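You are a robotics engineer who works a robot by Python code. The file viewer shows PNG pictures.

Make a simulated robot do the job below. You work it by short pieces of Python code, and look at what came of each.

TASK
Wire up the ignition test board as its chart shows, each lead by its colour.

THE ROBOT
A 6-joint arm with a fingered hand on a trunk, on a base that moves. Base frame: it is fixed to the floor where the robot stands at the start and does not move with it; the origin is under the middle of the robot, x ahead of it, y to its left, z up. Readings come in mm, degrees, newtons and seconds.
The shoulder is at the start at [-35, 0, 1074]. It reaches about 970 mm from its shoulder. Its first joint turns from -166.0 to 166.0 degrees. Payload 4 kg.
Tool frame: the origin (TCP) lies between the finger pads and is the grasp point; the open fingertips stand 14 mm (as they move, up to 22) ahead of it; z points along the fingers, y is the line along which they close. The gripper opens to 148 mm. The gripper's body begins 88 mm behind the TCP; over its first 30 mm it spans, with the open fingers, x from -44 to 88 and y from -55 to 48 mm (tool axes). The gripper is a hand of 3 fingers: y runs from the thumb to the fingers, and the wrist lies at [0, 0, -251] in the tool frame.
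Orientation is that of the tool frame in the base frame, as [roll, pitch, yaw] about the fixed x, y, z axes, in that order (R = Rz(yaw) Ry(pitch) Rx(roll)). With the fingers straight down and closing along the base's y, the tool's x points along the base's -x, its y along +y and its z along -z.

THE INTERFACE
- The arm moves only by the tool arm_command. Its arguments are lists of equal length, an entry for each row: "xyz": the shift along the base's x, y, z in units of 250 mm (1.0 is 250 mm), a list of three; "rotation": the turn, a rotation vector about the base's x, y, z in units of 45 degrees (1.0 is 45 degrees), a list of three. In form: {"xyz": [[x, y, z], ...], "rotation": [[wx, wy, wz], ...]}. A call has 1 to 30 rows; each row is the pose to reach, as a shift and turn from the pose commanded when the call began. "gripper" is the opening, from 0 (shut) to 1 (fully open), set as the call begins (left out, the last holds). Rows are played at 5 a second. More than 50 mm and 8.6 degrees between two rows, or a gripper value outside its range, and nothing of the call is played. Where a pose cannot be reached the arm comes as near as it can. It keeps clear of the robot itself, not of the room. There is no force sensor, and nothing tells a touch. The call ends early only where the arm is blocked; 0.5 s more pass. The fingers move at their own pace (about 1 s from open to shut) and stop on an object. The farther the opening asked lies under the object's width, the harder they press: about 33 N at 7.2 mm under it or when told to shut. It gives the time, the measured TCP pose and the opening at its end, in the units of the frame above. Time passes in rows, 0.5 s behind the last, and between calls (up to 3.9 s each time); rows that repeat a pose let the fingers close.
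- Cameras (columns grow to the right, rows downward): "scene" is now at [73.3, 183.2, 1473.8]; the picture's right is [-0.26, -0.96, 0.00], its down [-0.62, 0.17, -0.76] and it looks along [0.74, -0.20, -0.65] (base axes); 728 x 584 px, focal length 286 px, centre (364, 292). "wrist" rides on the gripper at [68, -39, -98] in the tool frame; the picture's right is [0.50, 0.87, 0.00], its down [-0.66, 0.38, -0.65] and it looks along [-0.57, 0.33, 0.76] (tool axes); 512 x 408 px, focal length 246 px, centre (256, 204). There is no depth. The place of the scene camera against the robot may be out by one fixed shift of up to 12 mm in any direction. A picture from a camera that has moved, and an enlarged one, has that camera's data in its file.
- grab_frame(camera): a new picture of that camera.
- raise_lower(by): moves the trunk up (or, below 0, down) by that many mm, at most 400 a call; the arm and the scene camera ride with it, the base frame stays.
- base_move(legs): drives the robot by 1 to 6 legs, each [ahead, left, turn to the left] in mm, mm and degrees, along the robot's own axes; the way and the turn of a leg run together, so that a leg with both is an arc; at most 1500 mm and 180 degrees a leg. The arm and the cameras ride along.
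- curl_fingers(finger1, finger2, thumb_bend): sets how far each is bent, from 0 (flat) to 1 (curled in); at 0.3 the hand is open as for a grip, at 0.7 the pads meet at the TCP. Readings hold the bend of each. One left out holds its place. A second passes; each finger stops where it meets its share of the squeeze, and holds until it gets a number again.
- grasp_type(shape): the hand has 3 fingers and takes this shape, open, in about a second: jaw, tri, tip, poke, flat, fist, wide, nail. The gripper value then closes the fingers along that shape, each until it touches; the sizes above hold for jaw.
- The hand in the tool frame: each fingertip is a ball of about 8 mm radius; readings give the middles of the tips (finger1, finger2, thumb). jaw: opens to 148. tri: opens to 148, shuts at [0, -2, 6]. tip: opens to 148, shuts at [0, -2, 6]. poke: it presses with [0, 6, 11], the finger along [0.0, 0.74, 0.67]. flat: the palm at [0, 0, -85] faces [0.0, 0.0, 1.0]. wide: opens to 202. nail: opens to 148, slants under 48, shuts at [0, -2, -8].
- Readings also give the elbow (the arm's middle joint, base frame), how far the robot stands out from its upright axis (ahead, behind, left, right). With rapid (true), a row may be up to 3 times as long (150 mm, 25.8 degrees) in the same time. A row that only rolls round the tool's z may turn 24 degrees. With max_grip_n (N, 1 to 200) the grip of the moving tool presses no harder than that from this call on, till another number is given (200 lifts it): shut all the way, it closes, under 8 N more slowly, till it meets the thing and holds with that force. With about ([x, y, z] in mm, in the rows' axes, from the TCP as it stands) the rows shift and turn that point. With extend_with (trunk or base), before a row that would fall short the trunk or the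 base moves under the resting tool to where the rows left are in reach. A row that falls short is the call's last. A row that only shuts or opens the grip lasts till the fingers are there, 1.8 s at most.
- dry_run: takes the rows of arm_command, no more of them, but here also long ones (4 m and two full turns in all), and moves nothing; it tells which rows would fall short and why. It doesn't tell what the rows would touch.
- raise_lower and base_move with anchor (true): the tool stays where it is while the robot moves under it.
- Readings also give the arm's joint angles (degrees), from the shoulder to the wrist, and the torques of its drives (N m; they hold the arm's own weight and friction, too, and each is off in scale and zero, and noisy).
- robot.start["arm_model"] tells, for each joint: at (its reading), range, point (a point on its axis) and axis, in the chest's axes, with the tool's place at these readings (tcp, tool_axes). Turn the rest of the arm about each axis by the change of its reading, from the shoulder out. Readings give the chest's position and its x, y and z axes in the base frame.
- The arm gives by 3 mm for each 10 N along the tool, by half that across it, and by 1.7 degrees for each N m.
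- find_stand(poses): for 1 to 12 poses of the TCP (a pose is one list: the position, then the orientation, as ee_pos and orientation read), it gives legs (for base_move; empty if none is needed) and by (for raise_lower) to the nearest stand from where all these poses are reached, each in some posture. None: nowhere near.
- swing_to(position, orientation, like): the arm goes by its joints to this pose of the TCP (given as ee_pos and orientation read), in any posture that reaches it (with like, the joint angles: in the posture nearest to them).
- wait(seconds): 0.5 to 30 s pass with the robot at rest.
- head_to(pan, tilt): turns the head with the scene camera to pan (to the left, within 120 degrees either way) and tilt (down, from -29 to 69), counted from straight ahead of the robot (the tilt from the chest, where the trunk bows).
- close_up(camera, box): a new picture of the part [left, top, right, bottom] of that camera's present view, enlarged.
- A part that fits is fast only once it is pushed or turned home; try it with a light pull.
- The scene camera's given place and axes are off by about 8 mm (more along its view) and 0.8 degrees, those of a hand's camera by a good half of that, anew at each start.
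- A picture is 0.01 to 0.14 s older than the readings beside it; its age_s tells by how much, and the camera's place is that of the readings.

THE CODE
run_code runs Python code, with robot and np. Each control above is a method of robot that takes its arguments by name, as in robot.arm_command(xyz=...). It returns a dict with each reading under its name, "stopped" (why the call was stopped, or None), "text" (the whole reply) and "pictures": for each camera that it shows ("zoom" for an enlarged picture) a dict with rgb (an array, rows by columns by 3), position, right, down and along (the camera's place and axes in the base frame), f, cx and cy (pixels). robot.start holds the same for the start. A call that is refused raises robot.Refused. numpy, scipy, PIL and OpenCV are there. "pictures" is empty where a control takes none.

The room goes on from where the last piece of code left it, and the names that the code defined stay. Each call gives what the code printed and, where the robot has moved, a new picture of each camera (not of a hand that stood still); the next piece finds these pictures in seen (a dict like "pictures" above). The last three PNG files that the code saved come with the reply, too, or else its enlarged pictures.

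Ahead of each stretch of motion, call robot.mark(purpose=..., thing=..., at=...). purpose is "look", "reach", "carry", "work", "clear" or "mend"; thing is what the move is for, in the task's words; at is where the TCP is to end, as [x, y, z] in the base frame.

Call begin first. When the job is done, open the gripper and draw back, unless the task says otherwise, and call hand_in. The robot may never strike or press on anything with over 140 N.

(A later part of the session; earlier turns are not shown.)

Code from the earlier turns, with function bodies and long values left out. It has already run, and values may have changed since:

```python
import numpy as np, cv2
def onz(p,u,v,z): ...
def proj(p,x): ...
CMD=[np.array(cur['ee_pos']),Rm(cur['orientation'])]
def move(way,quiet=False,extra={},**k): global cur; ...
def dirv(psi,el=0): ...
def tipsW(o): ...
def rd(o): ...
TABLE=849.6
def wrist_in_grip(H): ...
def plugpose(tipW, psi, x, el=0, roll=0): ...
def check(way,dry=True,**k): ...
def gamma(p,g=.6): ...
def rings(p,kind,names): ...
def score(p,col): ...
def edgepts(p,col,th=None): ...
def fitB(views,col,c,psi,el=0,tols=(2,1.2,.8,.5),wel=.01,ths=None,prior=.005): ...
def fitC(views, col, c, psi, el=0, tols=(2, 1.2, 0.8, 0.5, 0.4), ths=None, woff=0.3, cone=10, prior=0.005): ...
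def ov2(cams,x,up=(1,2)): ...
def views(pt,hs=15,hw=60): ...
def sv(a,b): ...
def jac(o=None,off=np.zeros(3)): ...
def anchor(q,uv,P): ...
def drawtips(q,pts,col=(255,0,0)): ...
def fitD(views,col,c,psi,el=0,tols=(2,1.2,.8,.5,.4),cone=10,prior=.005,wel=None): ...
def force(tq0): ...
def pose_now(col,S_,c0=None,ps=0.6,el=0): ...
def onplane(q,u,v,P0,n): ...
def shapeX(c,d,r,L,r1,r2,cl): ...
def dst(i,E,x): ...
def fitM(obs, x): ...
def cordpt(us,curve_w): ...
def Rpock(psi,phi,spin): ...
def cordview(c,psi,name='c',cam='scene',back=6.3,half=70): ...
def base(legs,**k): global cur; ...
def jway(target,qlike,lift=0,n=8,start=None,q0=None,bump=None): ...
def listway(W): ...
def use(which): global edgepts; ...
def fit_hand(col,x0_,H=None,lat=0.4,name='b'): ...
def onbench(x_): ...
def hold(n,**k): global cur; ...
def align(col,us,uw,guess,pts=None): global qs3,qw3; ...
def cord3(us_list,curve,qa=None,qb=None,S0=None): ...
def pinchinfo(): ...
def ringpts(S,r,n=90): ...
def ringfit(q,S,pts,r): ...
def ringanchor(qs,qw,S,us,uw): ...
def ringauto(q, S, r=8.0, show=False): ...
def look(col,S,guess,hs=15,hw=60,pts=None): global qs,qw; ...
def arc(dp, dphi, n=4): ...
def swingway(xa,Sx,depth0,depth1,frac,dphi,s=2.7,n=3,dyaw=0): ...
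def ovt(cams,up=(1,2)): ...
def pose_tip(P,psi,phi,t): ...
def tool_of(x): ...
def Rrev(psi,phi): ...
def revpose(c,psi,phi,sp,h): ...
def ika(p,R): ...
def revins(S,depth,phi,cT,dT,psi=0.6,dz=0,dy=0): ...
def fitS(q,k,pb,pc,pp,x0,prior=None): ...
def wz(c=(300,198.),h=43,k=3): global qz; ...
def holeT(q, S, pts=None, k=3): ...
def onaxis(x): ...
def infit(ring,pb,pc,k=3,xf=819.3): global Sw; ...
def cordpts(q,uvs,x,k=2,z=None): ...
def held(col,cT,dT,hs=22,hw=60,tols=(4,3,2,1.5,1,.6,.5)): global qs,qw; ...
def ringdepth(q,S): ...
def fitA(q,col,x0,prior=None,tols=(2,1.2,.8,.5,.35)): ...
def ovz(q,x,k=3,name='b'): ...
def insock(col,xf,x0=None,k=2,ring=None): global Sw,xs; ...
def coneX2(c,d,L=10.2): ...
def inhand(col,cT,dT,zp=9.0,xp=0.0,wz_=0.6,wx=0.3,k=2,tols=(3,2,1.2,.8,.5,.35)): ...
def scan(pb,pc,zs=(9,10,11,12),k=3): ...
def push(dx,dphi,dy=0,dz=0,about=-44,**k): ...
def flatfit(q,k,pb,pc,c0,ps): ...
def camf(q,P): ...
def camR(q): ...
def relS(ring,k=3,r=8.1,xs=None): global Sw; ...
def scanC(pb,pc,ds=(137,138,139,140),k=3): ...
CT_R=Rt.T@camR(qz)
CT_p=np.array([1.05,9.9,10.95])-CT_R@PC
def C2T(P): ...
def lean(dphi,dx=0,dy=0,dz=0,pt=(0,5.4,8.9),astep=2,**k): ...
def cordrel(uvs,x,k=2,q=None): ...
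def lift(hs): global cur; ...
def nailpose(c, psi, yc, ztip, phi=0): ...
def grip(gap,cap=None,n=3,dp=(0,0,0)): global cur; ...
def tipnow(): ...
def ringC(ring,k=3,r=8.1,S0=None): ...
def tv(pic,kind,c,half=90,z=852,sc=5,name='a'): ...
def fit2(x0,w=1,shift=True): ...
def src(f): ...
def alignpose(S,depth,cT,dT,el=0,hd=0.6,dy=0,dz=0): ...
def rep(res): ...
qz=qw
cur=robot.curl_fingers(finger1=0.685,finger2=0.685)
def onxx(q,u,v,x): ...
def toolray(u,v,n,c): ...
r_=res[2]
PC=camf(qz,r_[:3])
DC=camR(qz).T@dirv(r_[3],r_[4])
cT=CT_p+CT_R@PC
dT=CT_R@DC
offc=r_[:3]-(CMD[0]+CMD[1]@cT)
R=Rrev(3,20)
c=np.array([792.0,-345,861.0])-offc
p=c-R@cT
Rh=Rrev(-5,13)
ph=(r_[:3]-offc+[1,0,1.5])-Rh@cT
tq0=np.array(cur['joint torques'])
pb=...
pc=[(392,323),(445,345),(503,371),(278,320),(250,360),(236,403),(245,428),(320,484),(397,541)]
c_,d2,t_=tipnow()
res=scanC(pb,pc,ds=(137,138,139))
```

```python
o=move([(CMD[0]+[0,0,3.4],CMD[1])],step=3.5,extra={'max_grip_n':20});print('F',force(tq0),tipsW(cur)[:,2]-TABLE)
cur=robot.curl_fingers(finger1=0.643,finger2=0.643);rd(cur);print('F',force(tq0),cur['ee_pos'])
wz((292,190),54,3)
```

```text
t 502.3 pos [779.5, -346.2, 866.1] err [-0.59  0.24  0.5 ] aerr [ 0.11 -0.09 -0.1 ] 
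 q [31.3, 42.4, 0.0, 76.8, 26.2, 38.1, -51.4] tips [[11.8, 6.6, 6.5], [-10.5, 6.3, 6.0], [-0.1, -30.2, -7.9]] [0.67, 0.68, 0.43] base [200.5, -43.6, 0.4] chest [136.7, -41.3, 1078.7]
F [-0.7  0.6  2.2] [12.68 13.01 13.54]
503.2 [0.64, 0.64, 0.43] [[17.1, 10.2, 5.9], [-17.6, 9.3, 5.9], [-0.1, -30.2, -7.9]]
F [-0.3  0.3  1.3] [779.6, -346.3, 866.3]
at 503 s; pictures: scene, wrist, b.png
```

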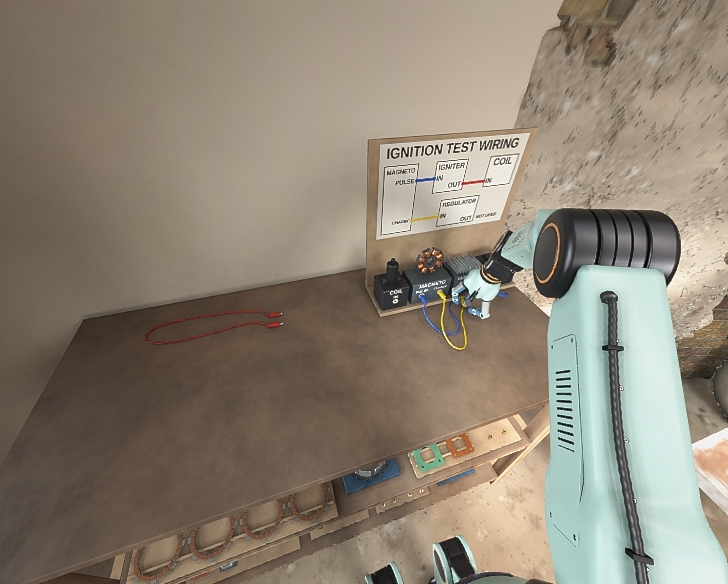

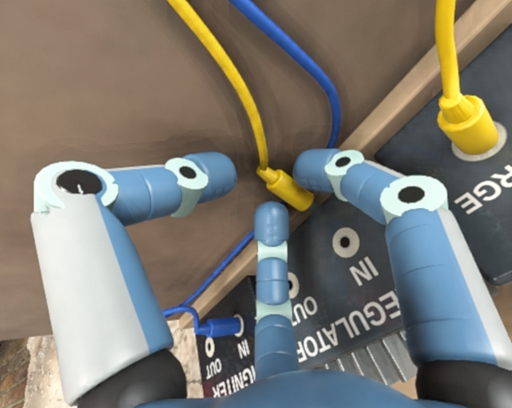

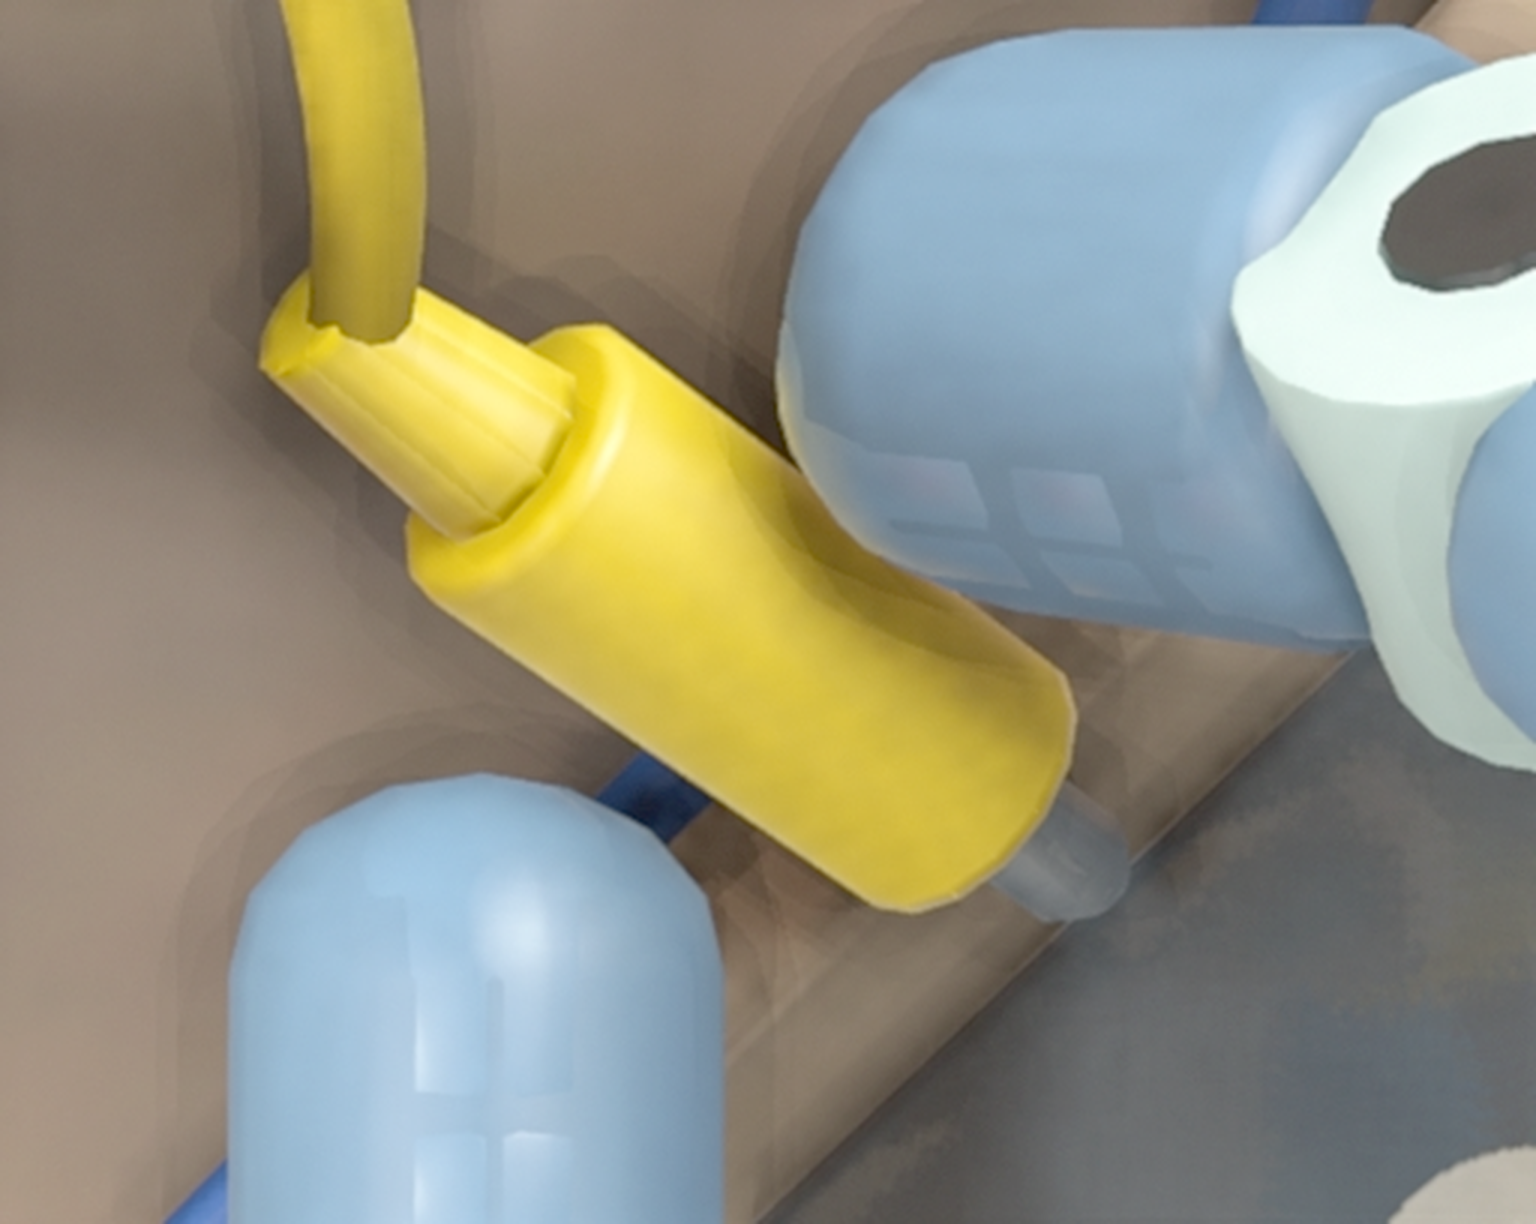

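```python
tq0=np.array(cur['joint torques'])
pb=[(530,345),(568,325),(608,325),(700,393),(790,461),(970,601),(1062,673),(1077,715),(1068,775),(1030,835),(985,878),(950,903),(905,913),(870,903),(750,820),(600,717),(480,635),(430,600),(408,570),(407,525)]
pc=[(420,287),(470,313),(522,341),(305,272),(277,305),(259,360),(268,378),(335,441),(405,506)]
x0=np.r_[res[2][:3],-8,17];res=scanC(pb,pc,ds=(137,138,139));rep(res)
print(CMD[0],tipsW(cur)[:,2]-TABLE)
```

```text
None [-9.15 15.26] 0.073 cam [ 19.09  -7.1  136.12] tool [ 2.8  10.15  8.34] cone end [  7.44 -12.51   6.55] tip-S [ -5.64  -2.09 -24.71]
137 [-8.71 16.36] 0.077 cam [ 19.2   -7.15 136.97] tool [ 2.41 10.5   9.03] cone end [  6.86 -12.22   7.67] tip-S [ -5.14  -2.27 -24.82]
138 [-8.15 17.74] 0.093 cam [ 19.32  -7.21 137.95] tool [ 1.96 10.91  9.81] cone end [  6.16 -11.89   8.99] tip-S [ -4.6   -2.46 -24.9 ]
139 [-7.55 19.16] 0.114 cam [ 19.45  -7.27 138.92] tool [ 1.51 11.31 10.58] cone end [  5.45 -11.55  10.32] tip-S [ -4.08  -2.63 -24.97]
[ 791.54 -343.83  862.2 ] yaw -11.6 pitch down 4.4
[ 792.13 -344.19  861.67] yaw -11.1 pitch down 3.4
[ 792.8  -344.61  861.08] yaw -10.4 pitch down 2.0
[ 793.46 -345.02  860.49] yaw -9.8 pitch down 0.6
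[ 780.09 -346.44  865.6 ] [14.67 14.31 13.79]
at 503 s; pictures: none, as the robot has not moved
```

```python
Pw=CMD[0]+CMD[1]@np.array([2.1,10.8,9.6]);R=Rrev(-7,19.6);p=Pw-R@np.array([1.3,12.2,7.3]);print(p,(p+R@np.array([0,6.4,6.2]))[2])
robot.mark(purpose='reach',thing='yellow lead, second plug: deeper grip',at=[float(a) for a in p])
o=move([(p+[0,0,1.2],R),(p,R)],step=2,astep=3.5);print('F',force(tq0),tipsW(cur)[:,2]-TABLE)
wz((288,192),54,3)
```

```text
[ 779.39 -343.23  863.06] 859.3634124818869
t 504.4 pos [779.9, -343.2, 864.6] err [0.51 0.03 1.54] aerr [-0.2   0.02  0.  ] 
 q [29.6, 41.4, 0.0, 78.8, 20.8, 34.5, -36.7] tips [[17.3, 8.9, 6.1], [-17.6, 9.3, 5.9], [-0.1, -30.2, -7.9]] [0.64, 0.64, 0.43] base [200.5, -43.6, 0.4] chest [136.6, -41.2, 1078.7]
F [ 1.  -0.9 -1.8] [12.18 12.62 12.31]
at 504 s; pictures: scene, wrist, b.png
```

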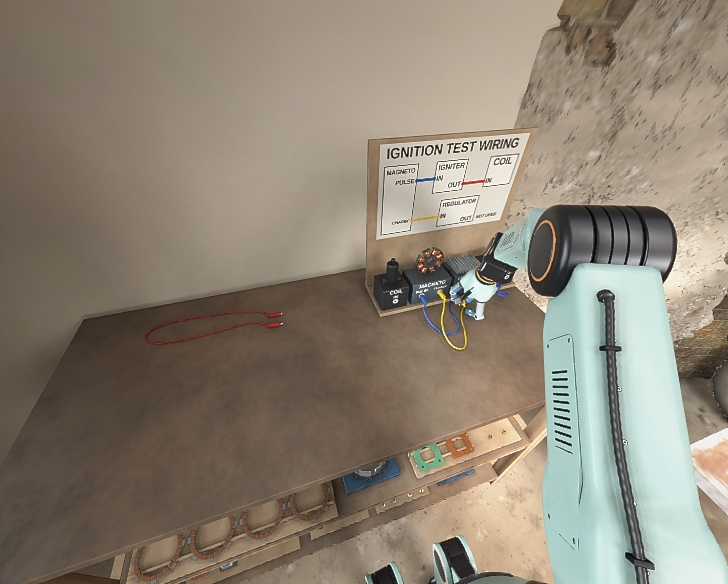

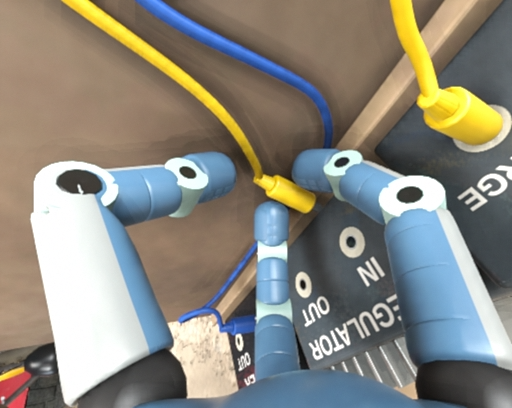

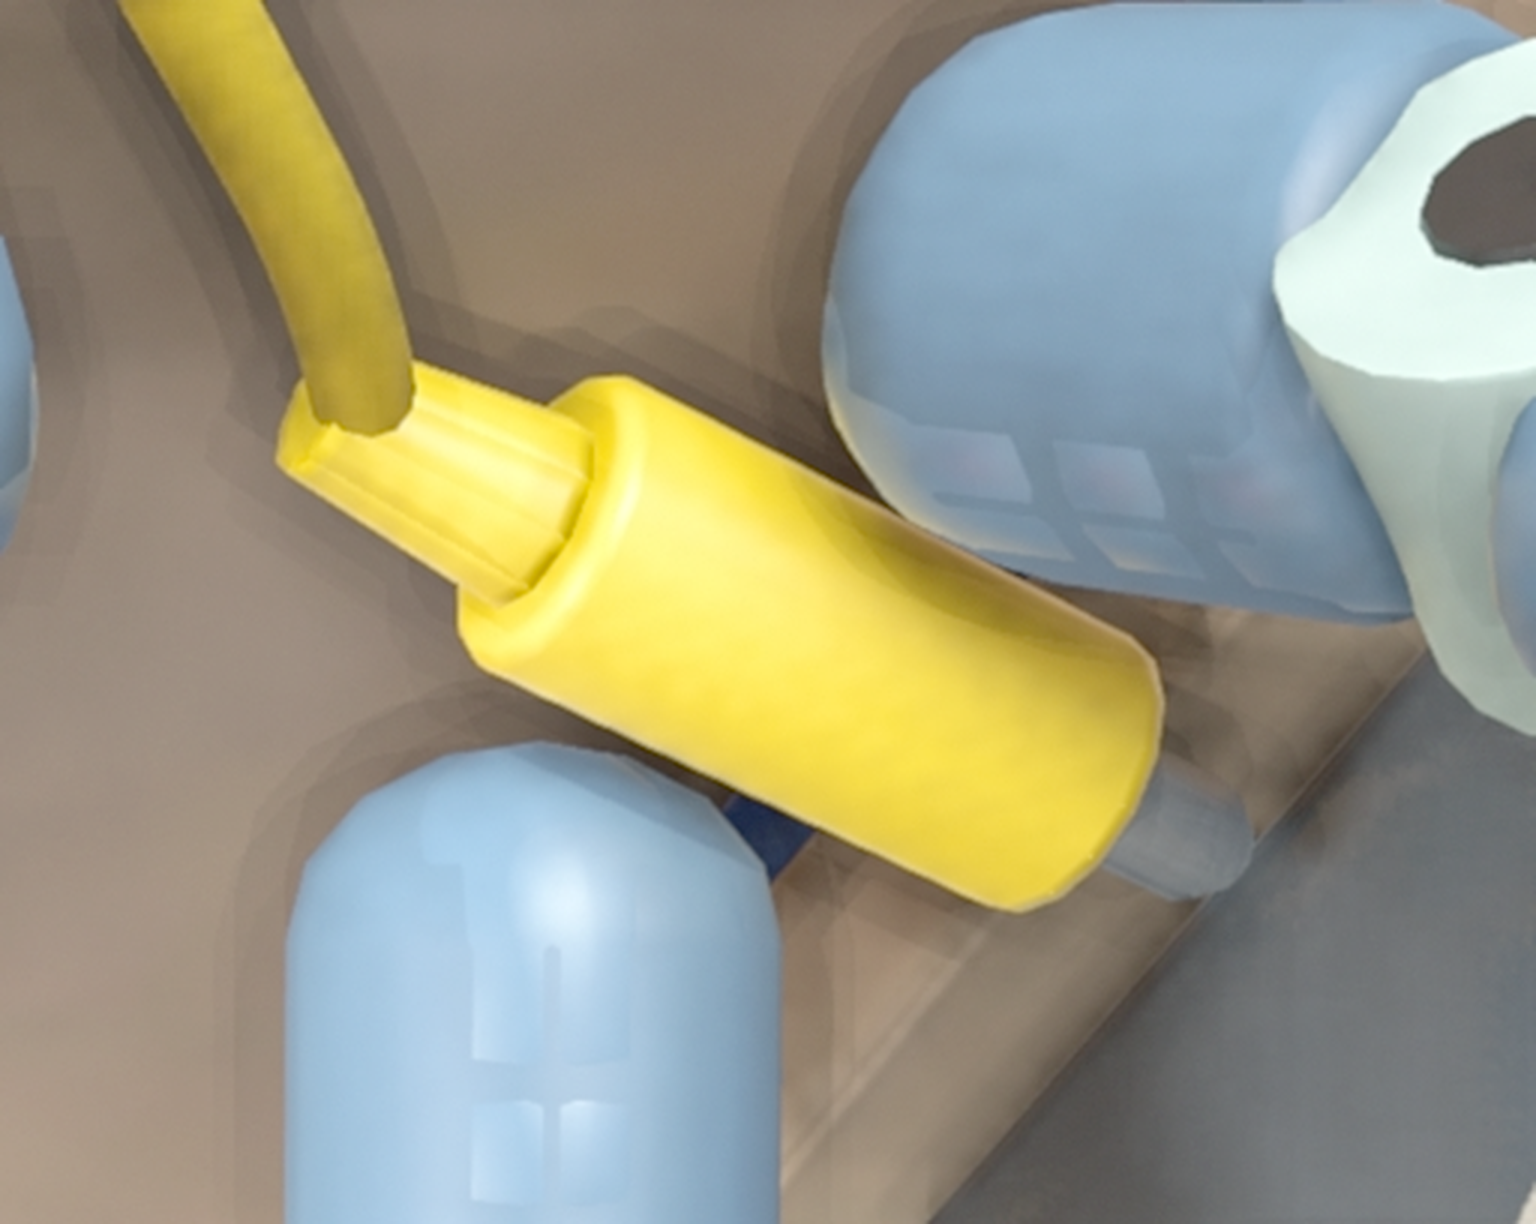

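```python
pb=[(550,403),(585,379),(628,377),(720,425),(850,490),(1000,567),(1130,636),(1157,665),(1164,710),(1148,785),(1105,862),(1060,900),(1020,912),(985,905),(850,842),(700,771),(560,706),(485,668),(460,632),(459,590)]
pc=[(420,362),(480,381),(542,401),(303,379),(285,415),(276,458),(285,472),(370,526),(452,580)]
x0=np.r_[res[2][:3],-8,17];res=scanC(pb,pc,ds=(135,136,137,138));rep(res)
```

```text
None [-9.86 15.14] 0.085 cam [ 19.47  -5.09 135.73] tool [ 1.9  11.12  6.74] cone end [  3.09 -11.97   4.92] tip-S [ -5.24  -1.96 -23.96]
135 [-10.43  14.17] 0.086 cam [ 19.38  -5.06 135.02] tool [ 2.23 10.83  6.19] cone end [  3.65 -12.22   3.98] tip-S [ -5.61  -1.8  -23.9 ]
136 [-9.64 15.51] 0.084 cam [ 19.5   -5.1  135.99] tool [ 1.78 11.23  6.95] cone end [  2.88 -11.88   5.28] tip-S [ -5.1   -2.01 -23.98]
137 [-8.74 17.01] 0.091 cam [ 19.62  -5.15 136.96] tool [ 1.32 11.64  7.72] cone end [  2.07 -11.52   6.65] tip-S [ -4.63  -2.18 -24.01]
138 [-7.77 18.62] 0.109 cam [ 19.74  -5.2  137.93] tool [ 0.87 12.04  8.49] cone end [  1.24 -11.15   8.07] tip-S [ -4.19  -2.33 -24.  ]
[ 791.97 -343.43  862.99] yaw -2.9 pitch down 4.5
[ 791.55 -343.05  863.41] yaw -3.5 pitch down 5.5
[ 792.13 -343.57  862.83] yaw -2.7 pitch down 4.1
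[ 792.71 -344.11  862.24] yaw -1.8 pitch down 2.6
[ 793.29 -344.63  861.66] yaw -0.9 pitch down 1.0
at 504 s; pictures: none, as the robot has not moved
```

```python
o=move([(CMD[0]+[0,0,-0.1],CMD[1])],step=2,extra={'max_grip_n':16},quiet=True)
cur=robot.curl_fingers(finger1=0.696,finger2=0.696);rd(cur);print('F',force(tq0),cur['ee_pos'])
robot.mark(purpose='carry',thing='yellow lead, second plug to REGULATOR IN',at=[777.,-347.,899.])
lift((0.3,1,2,3.5,5.5))
wz((288,192),54,3)
```

```text
506.0 [0.66, 0.67, 0.43] [[11.9, 6.3, 7.2], [-11.7, 5.8, 7.7], [-0.1, -30.2, -7.9]]
F [ 0.7  0.1 -6.1] [780.8, -343.8, 865.3]
507.3 [0.65, 0.68, 0.43] [[13.9, 4.0, 8.0], [-9.2, 5.2, 7.7], [-0.1, -30.2, -7.9]]
[778.9, -343.4, 868.7] F [ 0.3  0.  -0.4]
[[ 786.98 -330.4    12.87]
 [ 785.23 -353.45   13.64]
 [ 748.02 -339.77   16.36]]
at 507 s; pictures: scene, wrist, b.png
```

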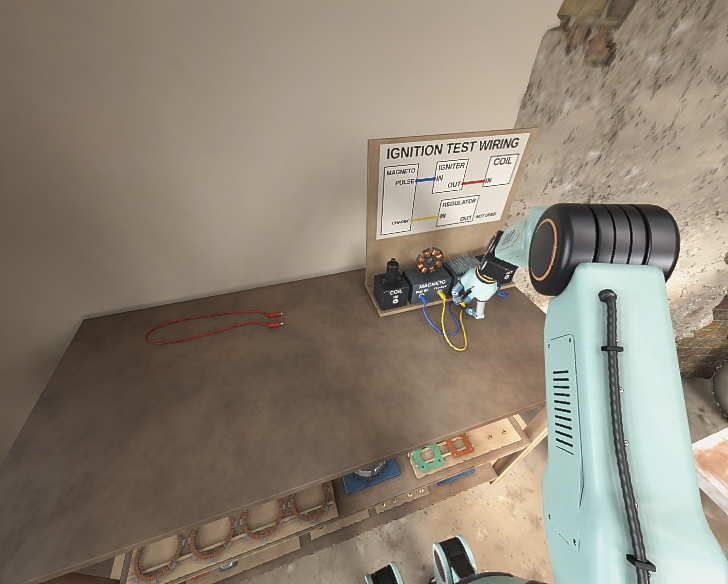

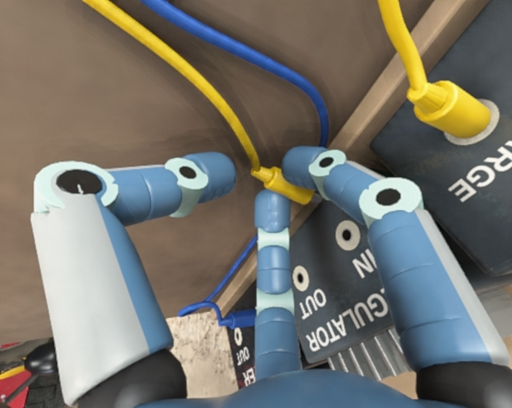

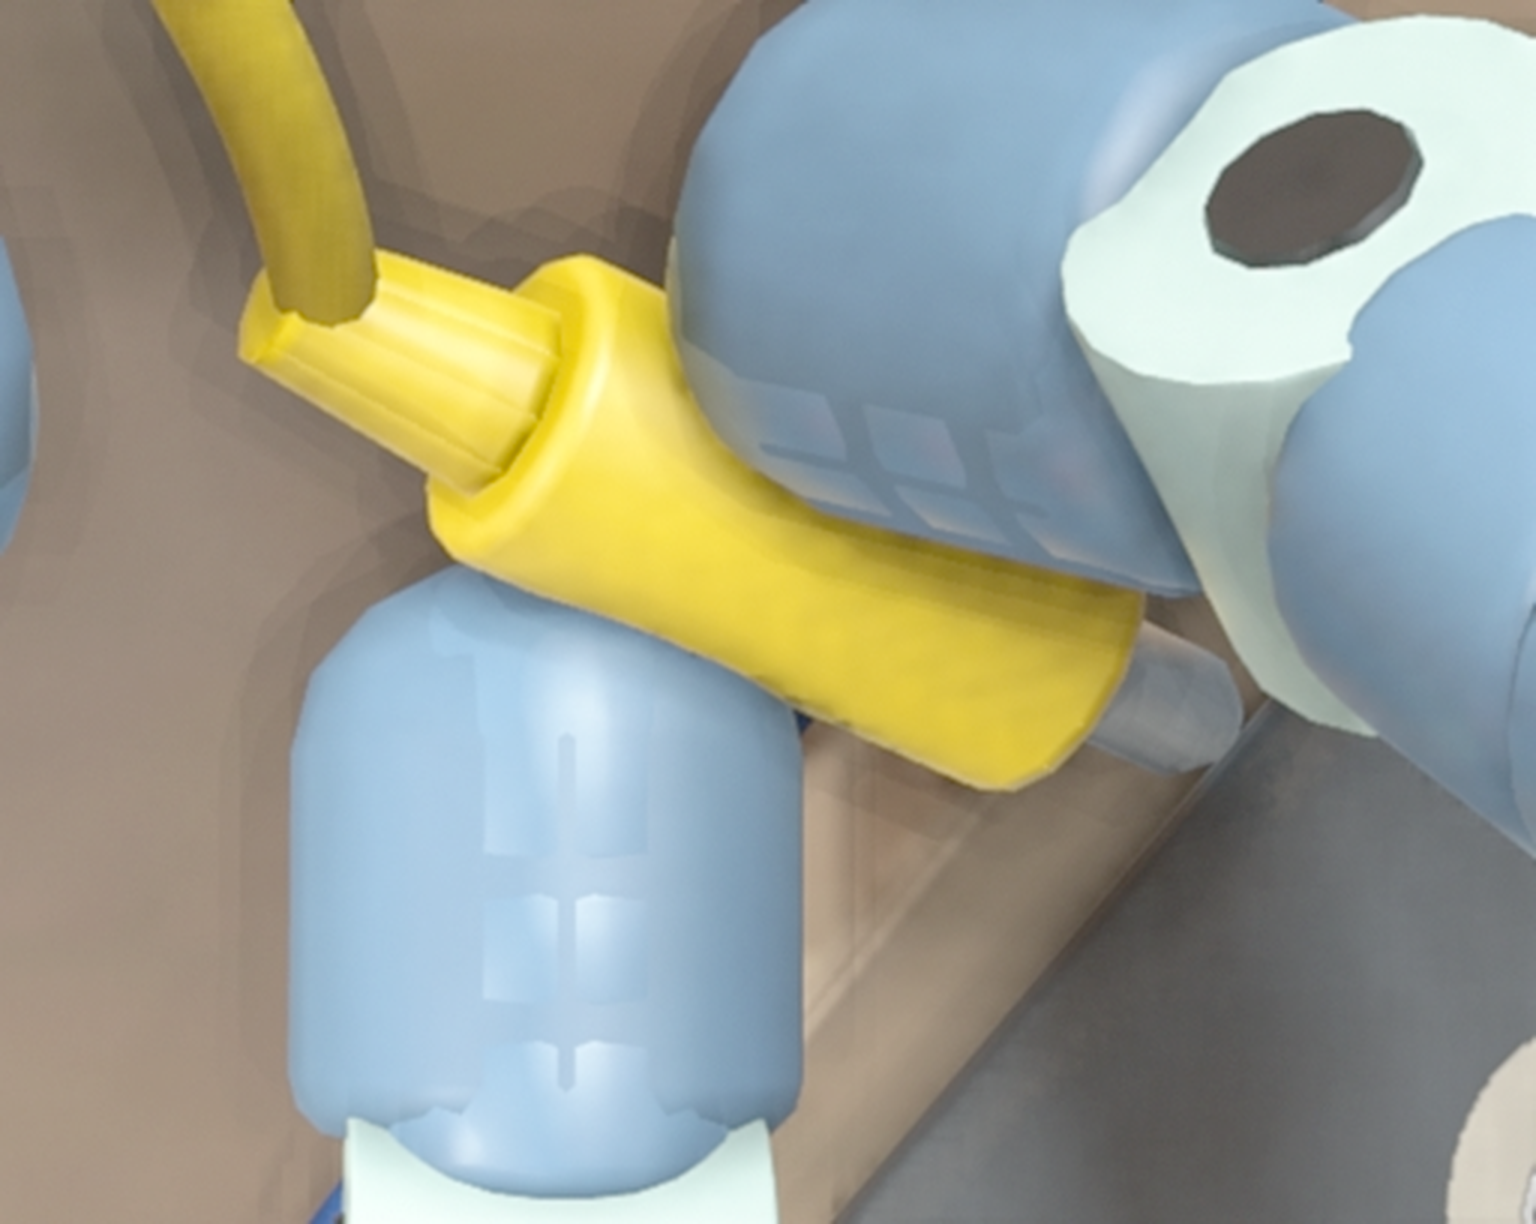

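```python
pb=[(514,290),(548,261),(588,255),(660,289),(427,482),(428,520),(448,555),(490,577),(800,708),(880,743),(970,783),(1010,791),(1050,772),(1090,730),(1128,660),(1143,615)]
pc=[(380,250),(440,268),(505,288),(266,268),(247,305),(238,352),(250,364),(330,415),(420,472)]
x0=np.r_[res[2][:3],-8,17];res=scanC(pb,pc,ds=(137,138,139,140));rep(res)
print('module foot',[onz(qz,u/3,v/3,863.5).round(1).tolist() for u,v in [(835,1222),(1050,970),(1262,700)]])
```

```text
None [-8.86 12.82] 0.111 cam [ 18.24  -9.59 134.06] tool [5.15 7.78 8.4 ] cone end [  5.94 -15.24   5.65] tip-S [ -6.94   0.67 -24.79]
137 [-6.28 17.45] 0.136 cam [ 18.56  -9.8  136.93] tool [ 3.84  8.91 10.71] cone end [  3.61 -14.27   9.82] tip-S [ -5.61   0.15 -24.85]
138 [-4.9  19.76] 0.158 cam [ 18.66  -9.87 137.91] tool [ 3.39  9.29 11.51] cone end [  2.65 -13.9   11.56] tip-S [ -5.28   0.16 -24.62]
139 [-3.45 22.09] 0.185 cam [ 18.75  -9.95 138.85] tool [ 2.96  9.64 12.27] cone end [  1.69 -13.5   13.28] tip-S [ -5.03   0.21 -24.38]
140 [-2.43 23.68] 0.223 cam [ 18.84 -10.02 139.74] tool [ 2.54  9.99 12.99] cone end [  0.91 -13.1   14.65] tip-S [ -4.74   0.1  -24.37]
[ 789.99 -341.14  863.03] yaw -1.9 pitch down 6.8
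[ 791.66 -342.68  861.24] yaw 0.5 pitch down 2.2
[ 792.22 -343.2   860.62] yaw 1.8 pitch down -0.1
[ 792.76 -343.7   860.02] yaw 3.1 pitch down -2.5
[ 793.27 -344.19  859.46] yaw 4.0 pitch down -4.1
module foot [[819.8, -385.4, 863.5], [819.8, -365.3, 863.5], [818.7, -346.8, 863.5]]
at 507 s; pictures: none, as the robot has not moved
```

```python
lift((2,4.5,7))
wz((288,192),54,3)
```

```text
508.3 [0.65, 0.68, 0.43] [[13.9, 4.0, 8.0], [-9.2, 5.2, 7.7], [-0.1, -30.2, -7.9]]
[778.7, -345.1, 877.3] F [-0.3 -0.3 -0. ]
[[ 786.78 -332.1    21.47]
 [ 785.03 -355.15   22.24]
 [ 747.82 -341.47   24.96]]
at 508 s; pictures: scene, wrist, b.png
```

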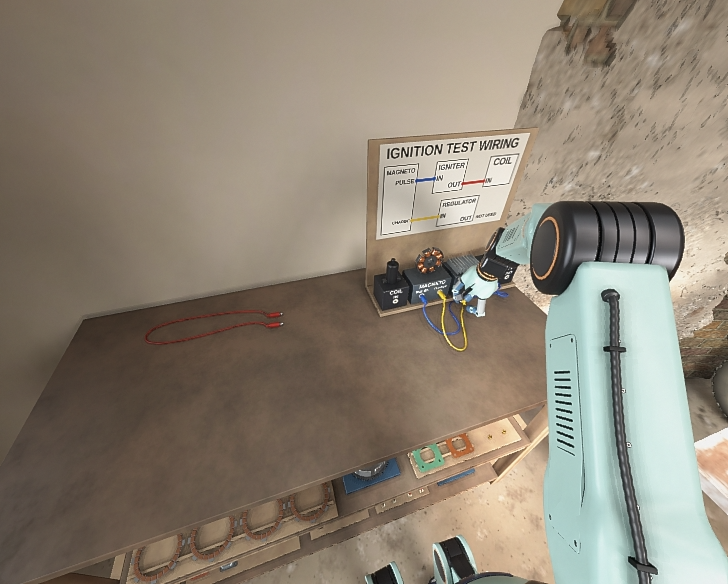

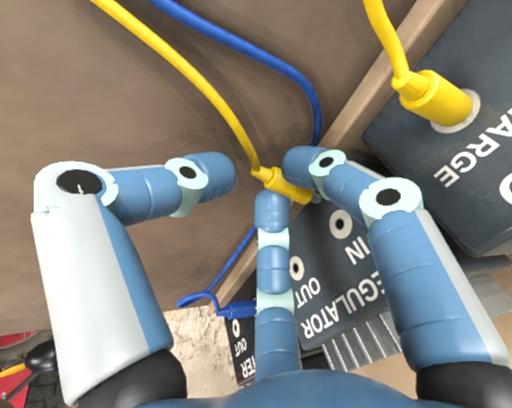

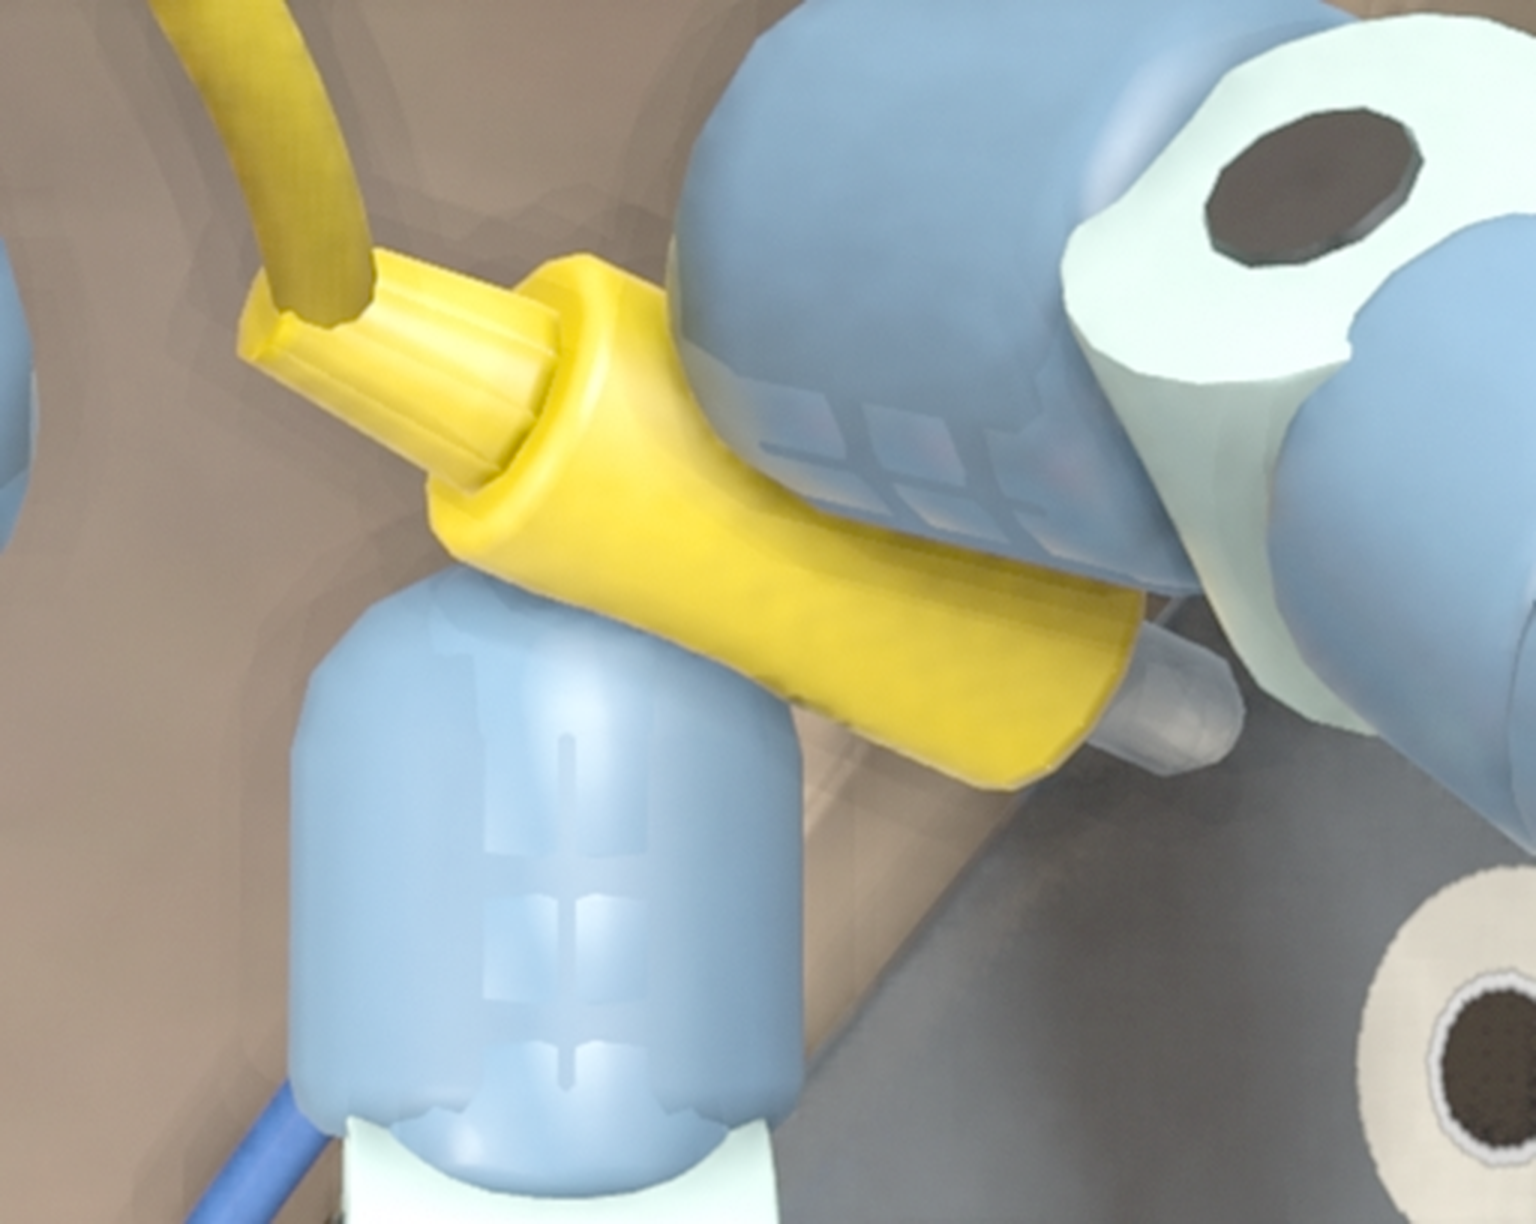

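```python
r_=res[0]*.15+res[1]*.85;PC=np.array([18.51,-9.77,136.5]);DC=None
x0=np.r_[qz['position']+camR(qz)@PC,-7,17];res=scanC(pb,pc,ds=(136.3,));rep(res)
r_=res[1];PC=camf(qz,r_[:3]);DC=camR(qz).T@dirv(r_[3],r_[4]);cT=CT_p+CT_R@PC;dT=CT_R@DC
Sr=np.array([819.2,-344.4,891.5])
pe,Re,v=alignpose(Sr,-8,cT,dT,el=1.5,hd=0.6);print(pe,v)
pm,Rmm,_=alignpose(Sr+[0,0,-10],-9,cT,dT,el=8,hd=-3)
o=move([(pm,Rmm),(pe,Re)],step=6,astep=3.5)
tq0=np.array(cur['joint torques'])
wz((298,192),54,3);c_,d2,t_=tipnow();print(t_,d2)
```

```text
None [-8.81 12.9 ] 0.111 cam [ 18.24  -9.59 134.06] tool [5.15 7.78 8.4 ] cone end [  5.94 -15.24   5.65] tip-S [ -7.56   2.06 -15.67]
136.3 [-6.9  16.36] 0.124 cam [ 18.49  -9.75 136.25] tool [ 4.15  8.65 10.17] cone end [  4.18 -14.51   8.8 ] tip-S [ -6.52   1.65 -15.73]
[ 789.38 -339.77  872.13] yaw -2.0 pitch down 6.8
[ 790.66 -340.94  870.76] yaw -0.1 pitch down 3.4
[ 779.58 -348.98  900.32] [0.69 4.87]
t 509.8 pos [779.5, -350.2, 900.2] err [-0.08 -1.22 -0.12] aerr [ 0.1  -0.03 -0.19] 
 q [28.6, 48.0, 0.0, 56.2, 7.8, 63.2, -31.6] tips [[13.9, 4.0, 8.0], [-9.2, 5.2, 7.7], [-0.1, -30.2, -7.9]] [0.65, 0.68, 0.43] base [200.5, -43.6, 0.4] chest [136.7, -41.3, 1078.7]
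[ 810.55 -343.98  892.19] [1.   0.01 0.03]
at 510 s; pictures: scene, wrist, b.png
```

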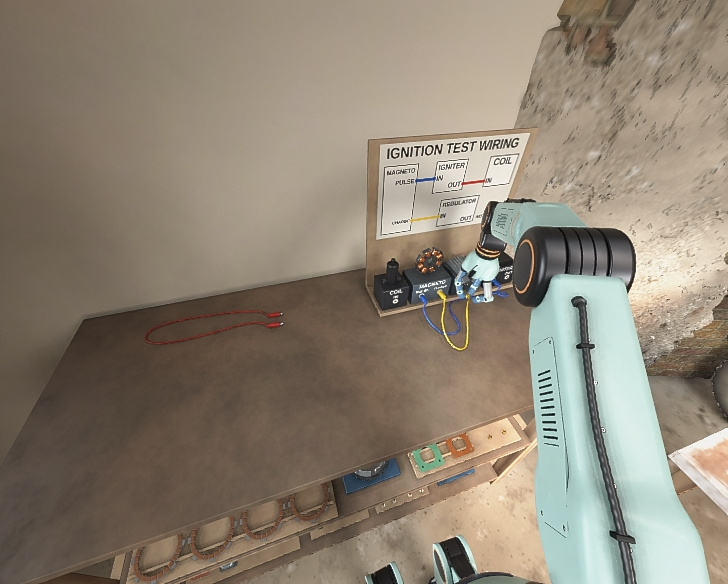

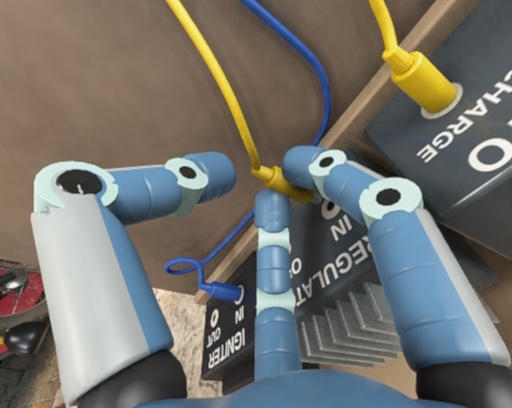

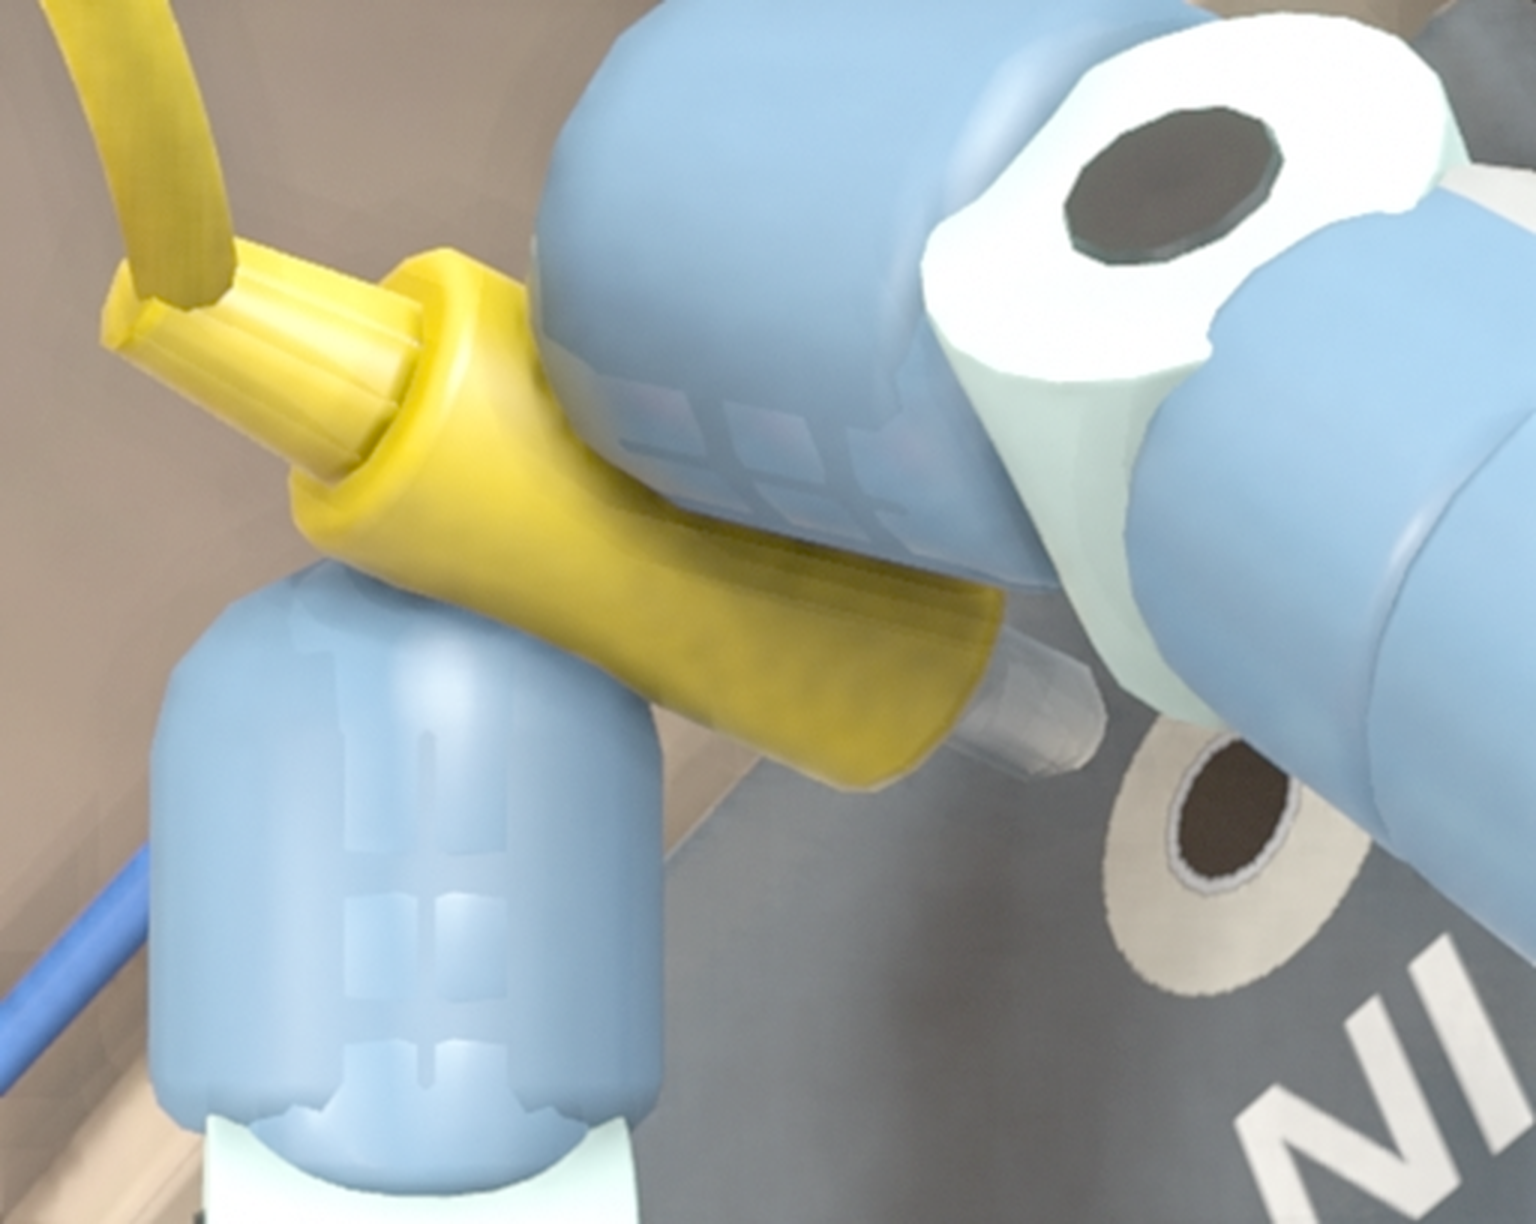

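```python
x0=np.r_[c_,0,1.5]
pb=[(380,282),(412,255),(450,249),(522,284),(290,473),(292,512),(312,546),(350,567),(660,705),(740,743),(830,784),(870,792),(908,773),(950,730),(988,660),(1003,612)]
pc=[(240,236),(300,257),(370,282),(126,260),(108,297),(100,340),(112,351),(200,407),(283,463)]
ring=[(1160,717),(1128,760),(1107,820),(1102,880),(1115,940),(1150,983),(1200,996),(1255,982),(1310,935),(1350,875),(1368,842)]
Sf,S1=ringC(ring,S0=np.array([818.6,-345.1,892.5]))
Sw=(Sf+S1)/2
res=scanC(pb,pc,ds=(135,136,137,138));rep(res)
for r_ in res: print(proj(qz,r_[:3]+22.2*dirv(r_[3],r_[4]))*3)
```

```text
ring free [ 819.41 -344.2   892.39] 0.55 cam [ 45.03   1.28 148.  ] | on old depth [ 819.25 -344.12  892.55] cam [ 44.96   1.29 147.78]
None [-0.69  1.25] 0.094 cam [ 18.54  -9.82 135.51] tool [4.64 8.42 9.65] cone end [  5.11 -14.73   8.18] tip-S [-9.05  0.25  0.11]
135 [-1.11  0.44] 0.094 cam [ 18.49  -9.78 135.01] tool [4.87 8.22 9.25] cone end [  5.51 -14.9    7.44] tip-S [-9.28  0.31  0.18]
136 [-0.27  2.05] 0.094 cam [ 18.59  -9.85 135.99] tool [ 4.42  8.61 10.03] cone end [  4.72 -14.56   8.88] tip-S [-8.83  0.19  0.05]
137 [0.77 3.99] 0.104 cam [ 18.69  -9.93 136.96] tool [ 3.97  8.99 10.82] cone end [  3.85 -14.21  10.45] tip-S [-8.43  0.15  0.05]
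138 [2.06 6.36] 0.123 cam [ 18.79 -10.   137.93] tool [ 3.53  9.36 11.61] cone end [  2.88 -13.83  12.2 ] tip-S [-8.08  0.21  0.21]
[ 788.09 -343.65  892.09] yaw -1.2 pitch down 3.6
[ 787.86 -343.42  892.48] yaw -1.6 pitch down 4.5
[ 788.31 -343.86  891.73] yaw -0.7 pitch down 2.9
[ 788.76 -344.3   890.97] yaw 0.3 pitch down 0.9
[ 789.2  -344.74  890.22] yaw 1.6 pitch down -1.4
[1080.12  737.81]
[1077.39  736.01]
[1082.78  739.53]
[1089.57  743.46]
[1097.86  747.99]
at 510 s; pictures: none, as the robot has not moved
```

```python
r_=res[2]*.6+res[3]*.4;PC=camf(qz,r_[:3]);DC=camR(qz).T@dirv(r_[3],r_[4])
robot.mark(purpose='work',thing='push yellow plug into REGULATOR IN',at=[float(a) for a in CMD[0]+[17,0,0]])
o=move([(CMD[0]+[7,0,-0.1],CMD[1])],step=2.4)
print('F',force(tq0));wz((298,192),54,3)
```

```text
t 510.9 pos [787.2, -348.8, 901.7] err [0.62 0.18 1.48] aerr [ 0.1  -0.03 -0.29] 
 q [28.3, 49.3, 0.0, 53.4, 7.7, 64.7, -31.0] tips [[13.9, 4.0, 8.0], [-9.2, 5.2, 7.7], [-0.1, -30.2, -7.9]] [0.65, 0.68, 0.43] base [200.5, -43.6, 0.4] chest [136.6, -41.3, 1078.7]
F [-0.5 -0.6 -0.2]
at 511 s; pictures: scene, wrist, b.png
```

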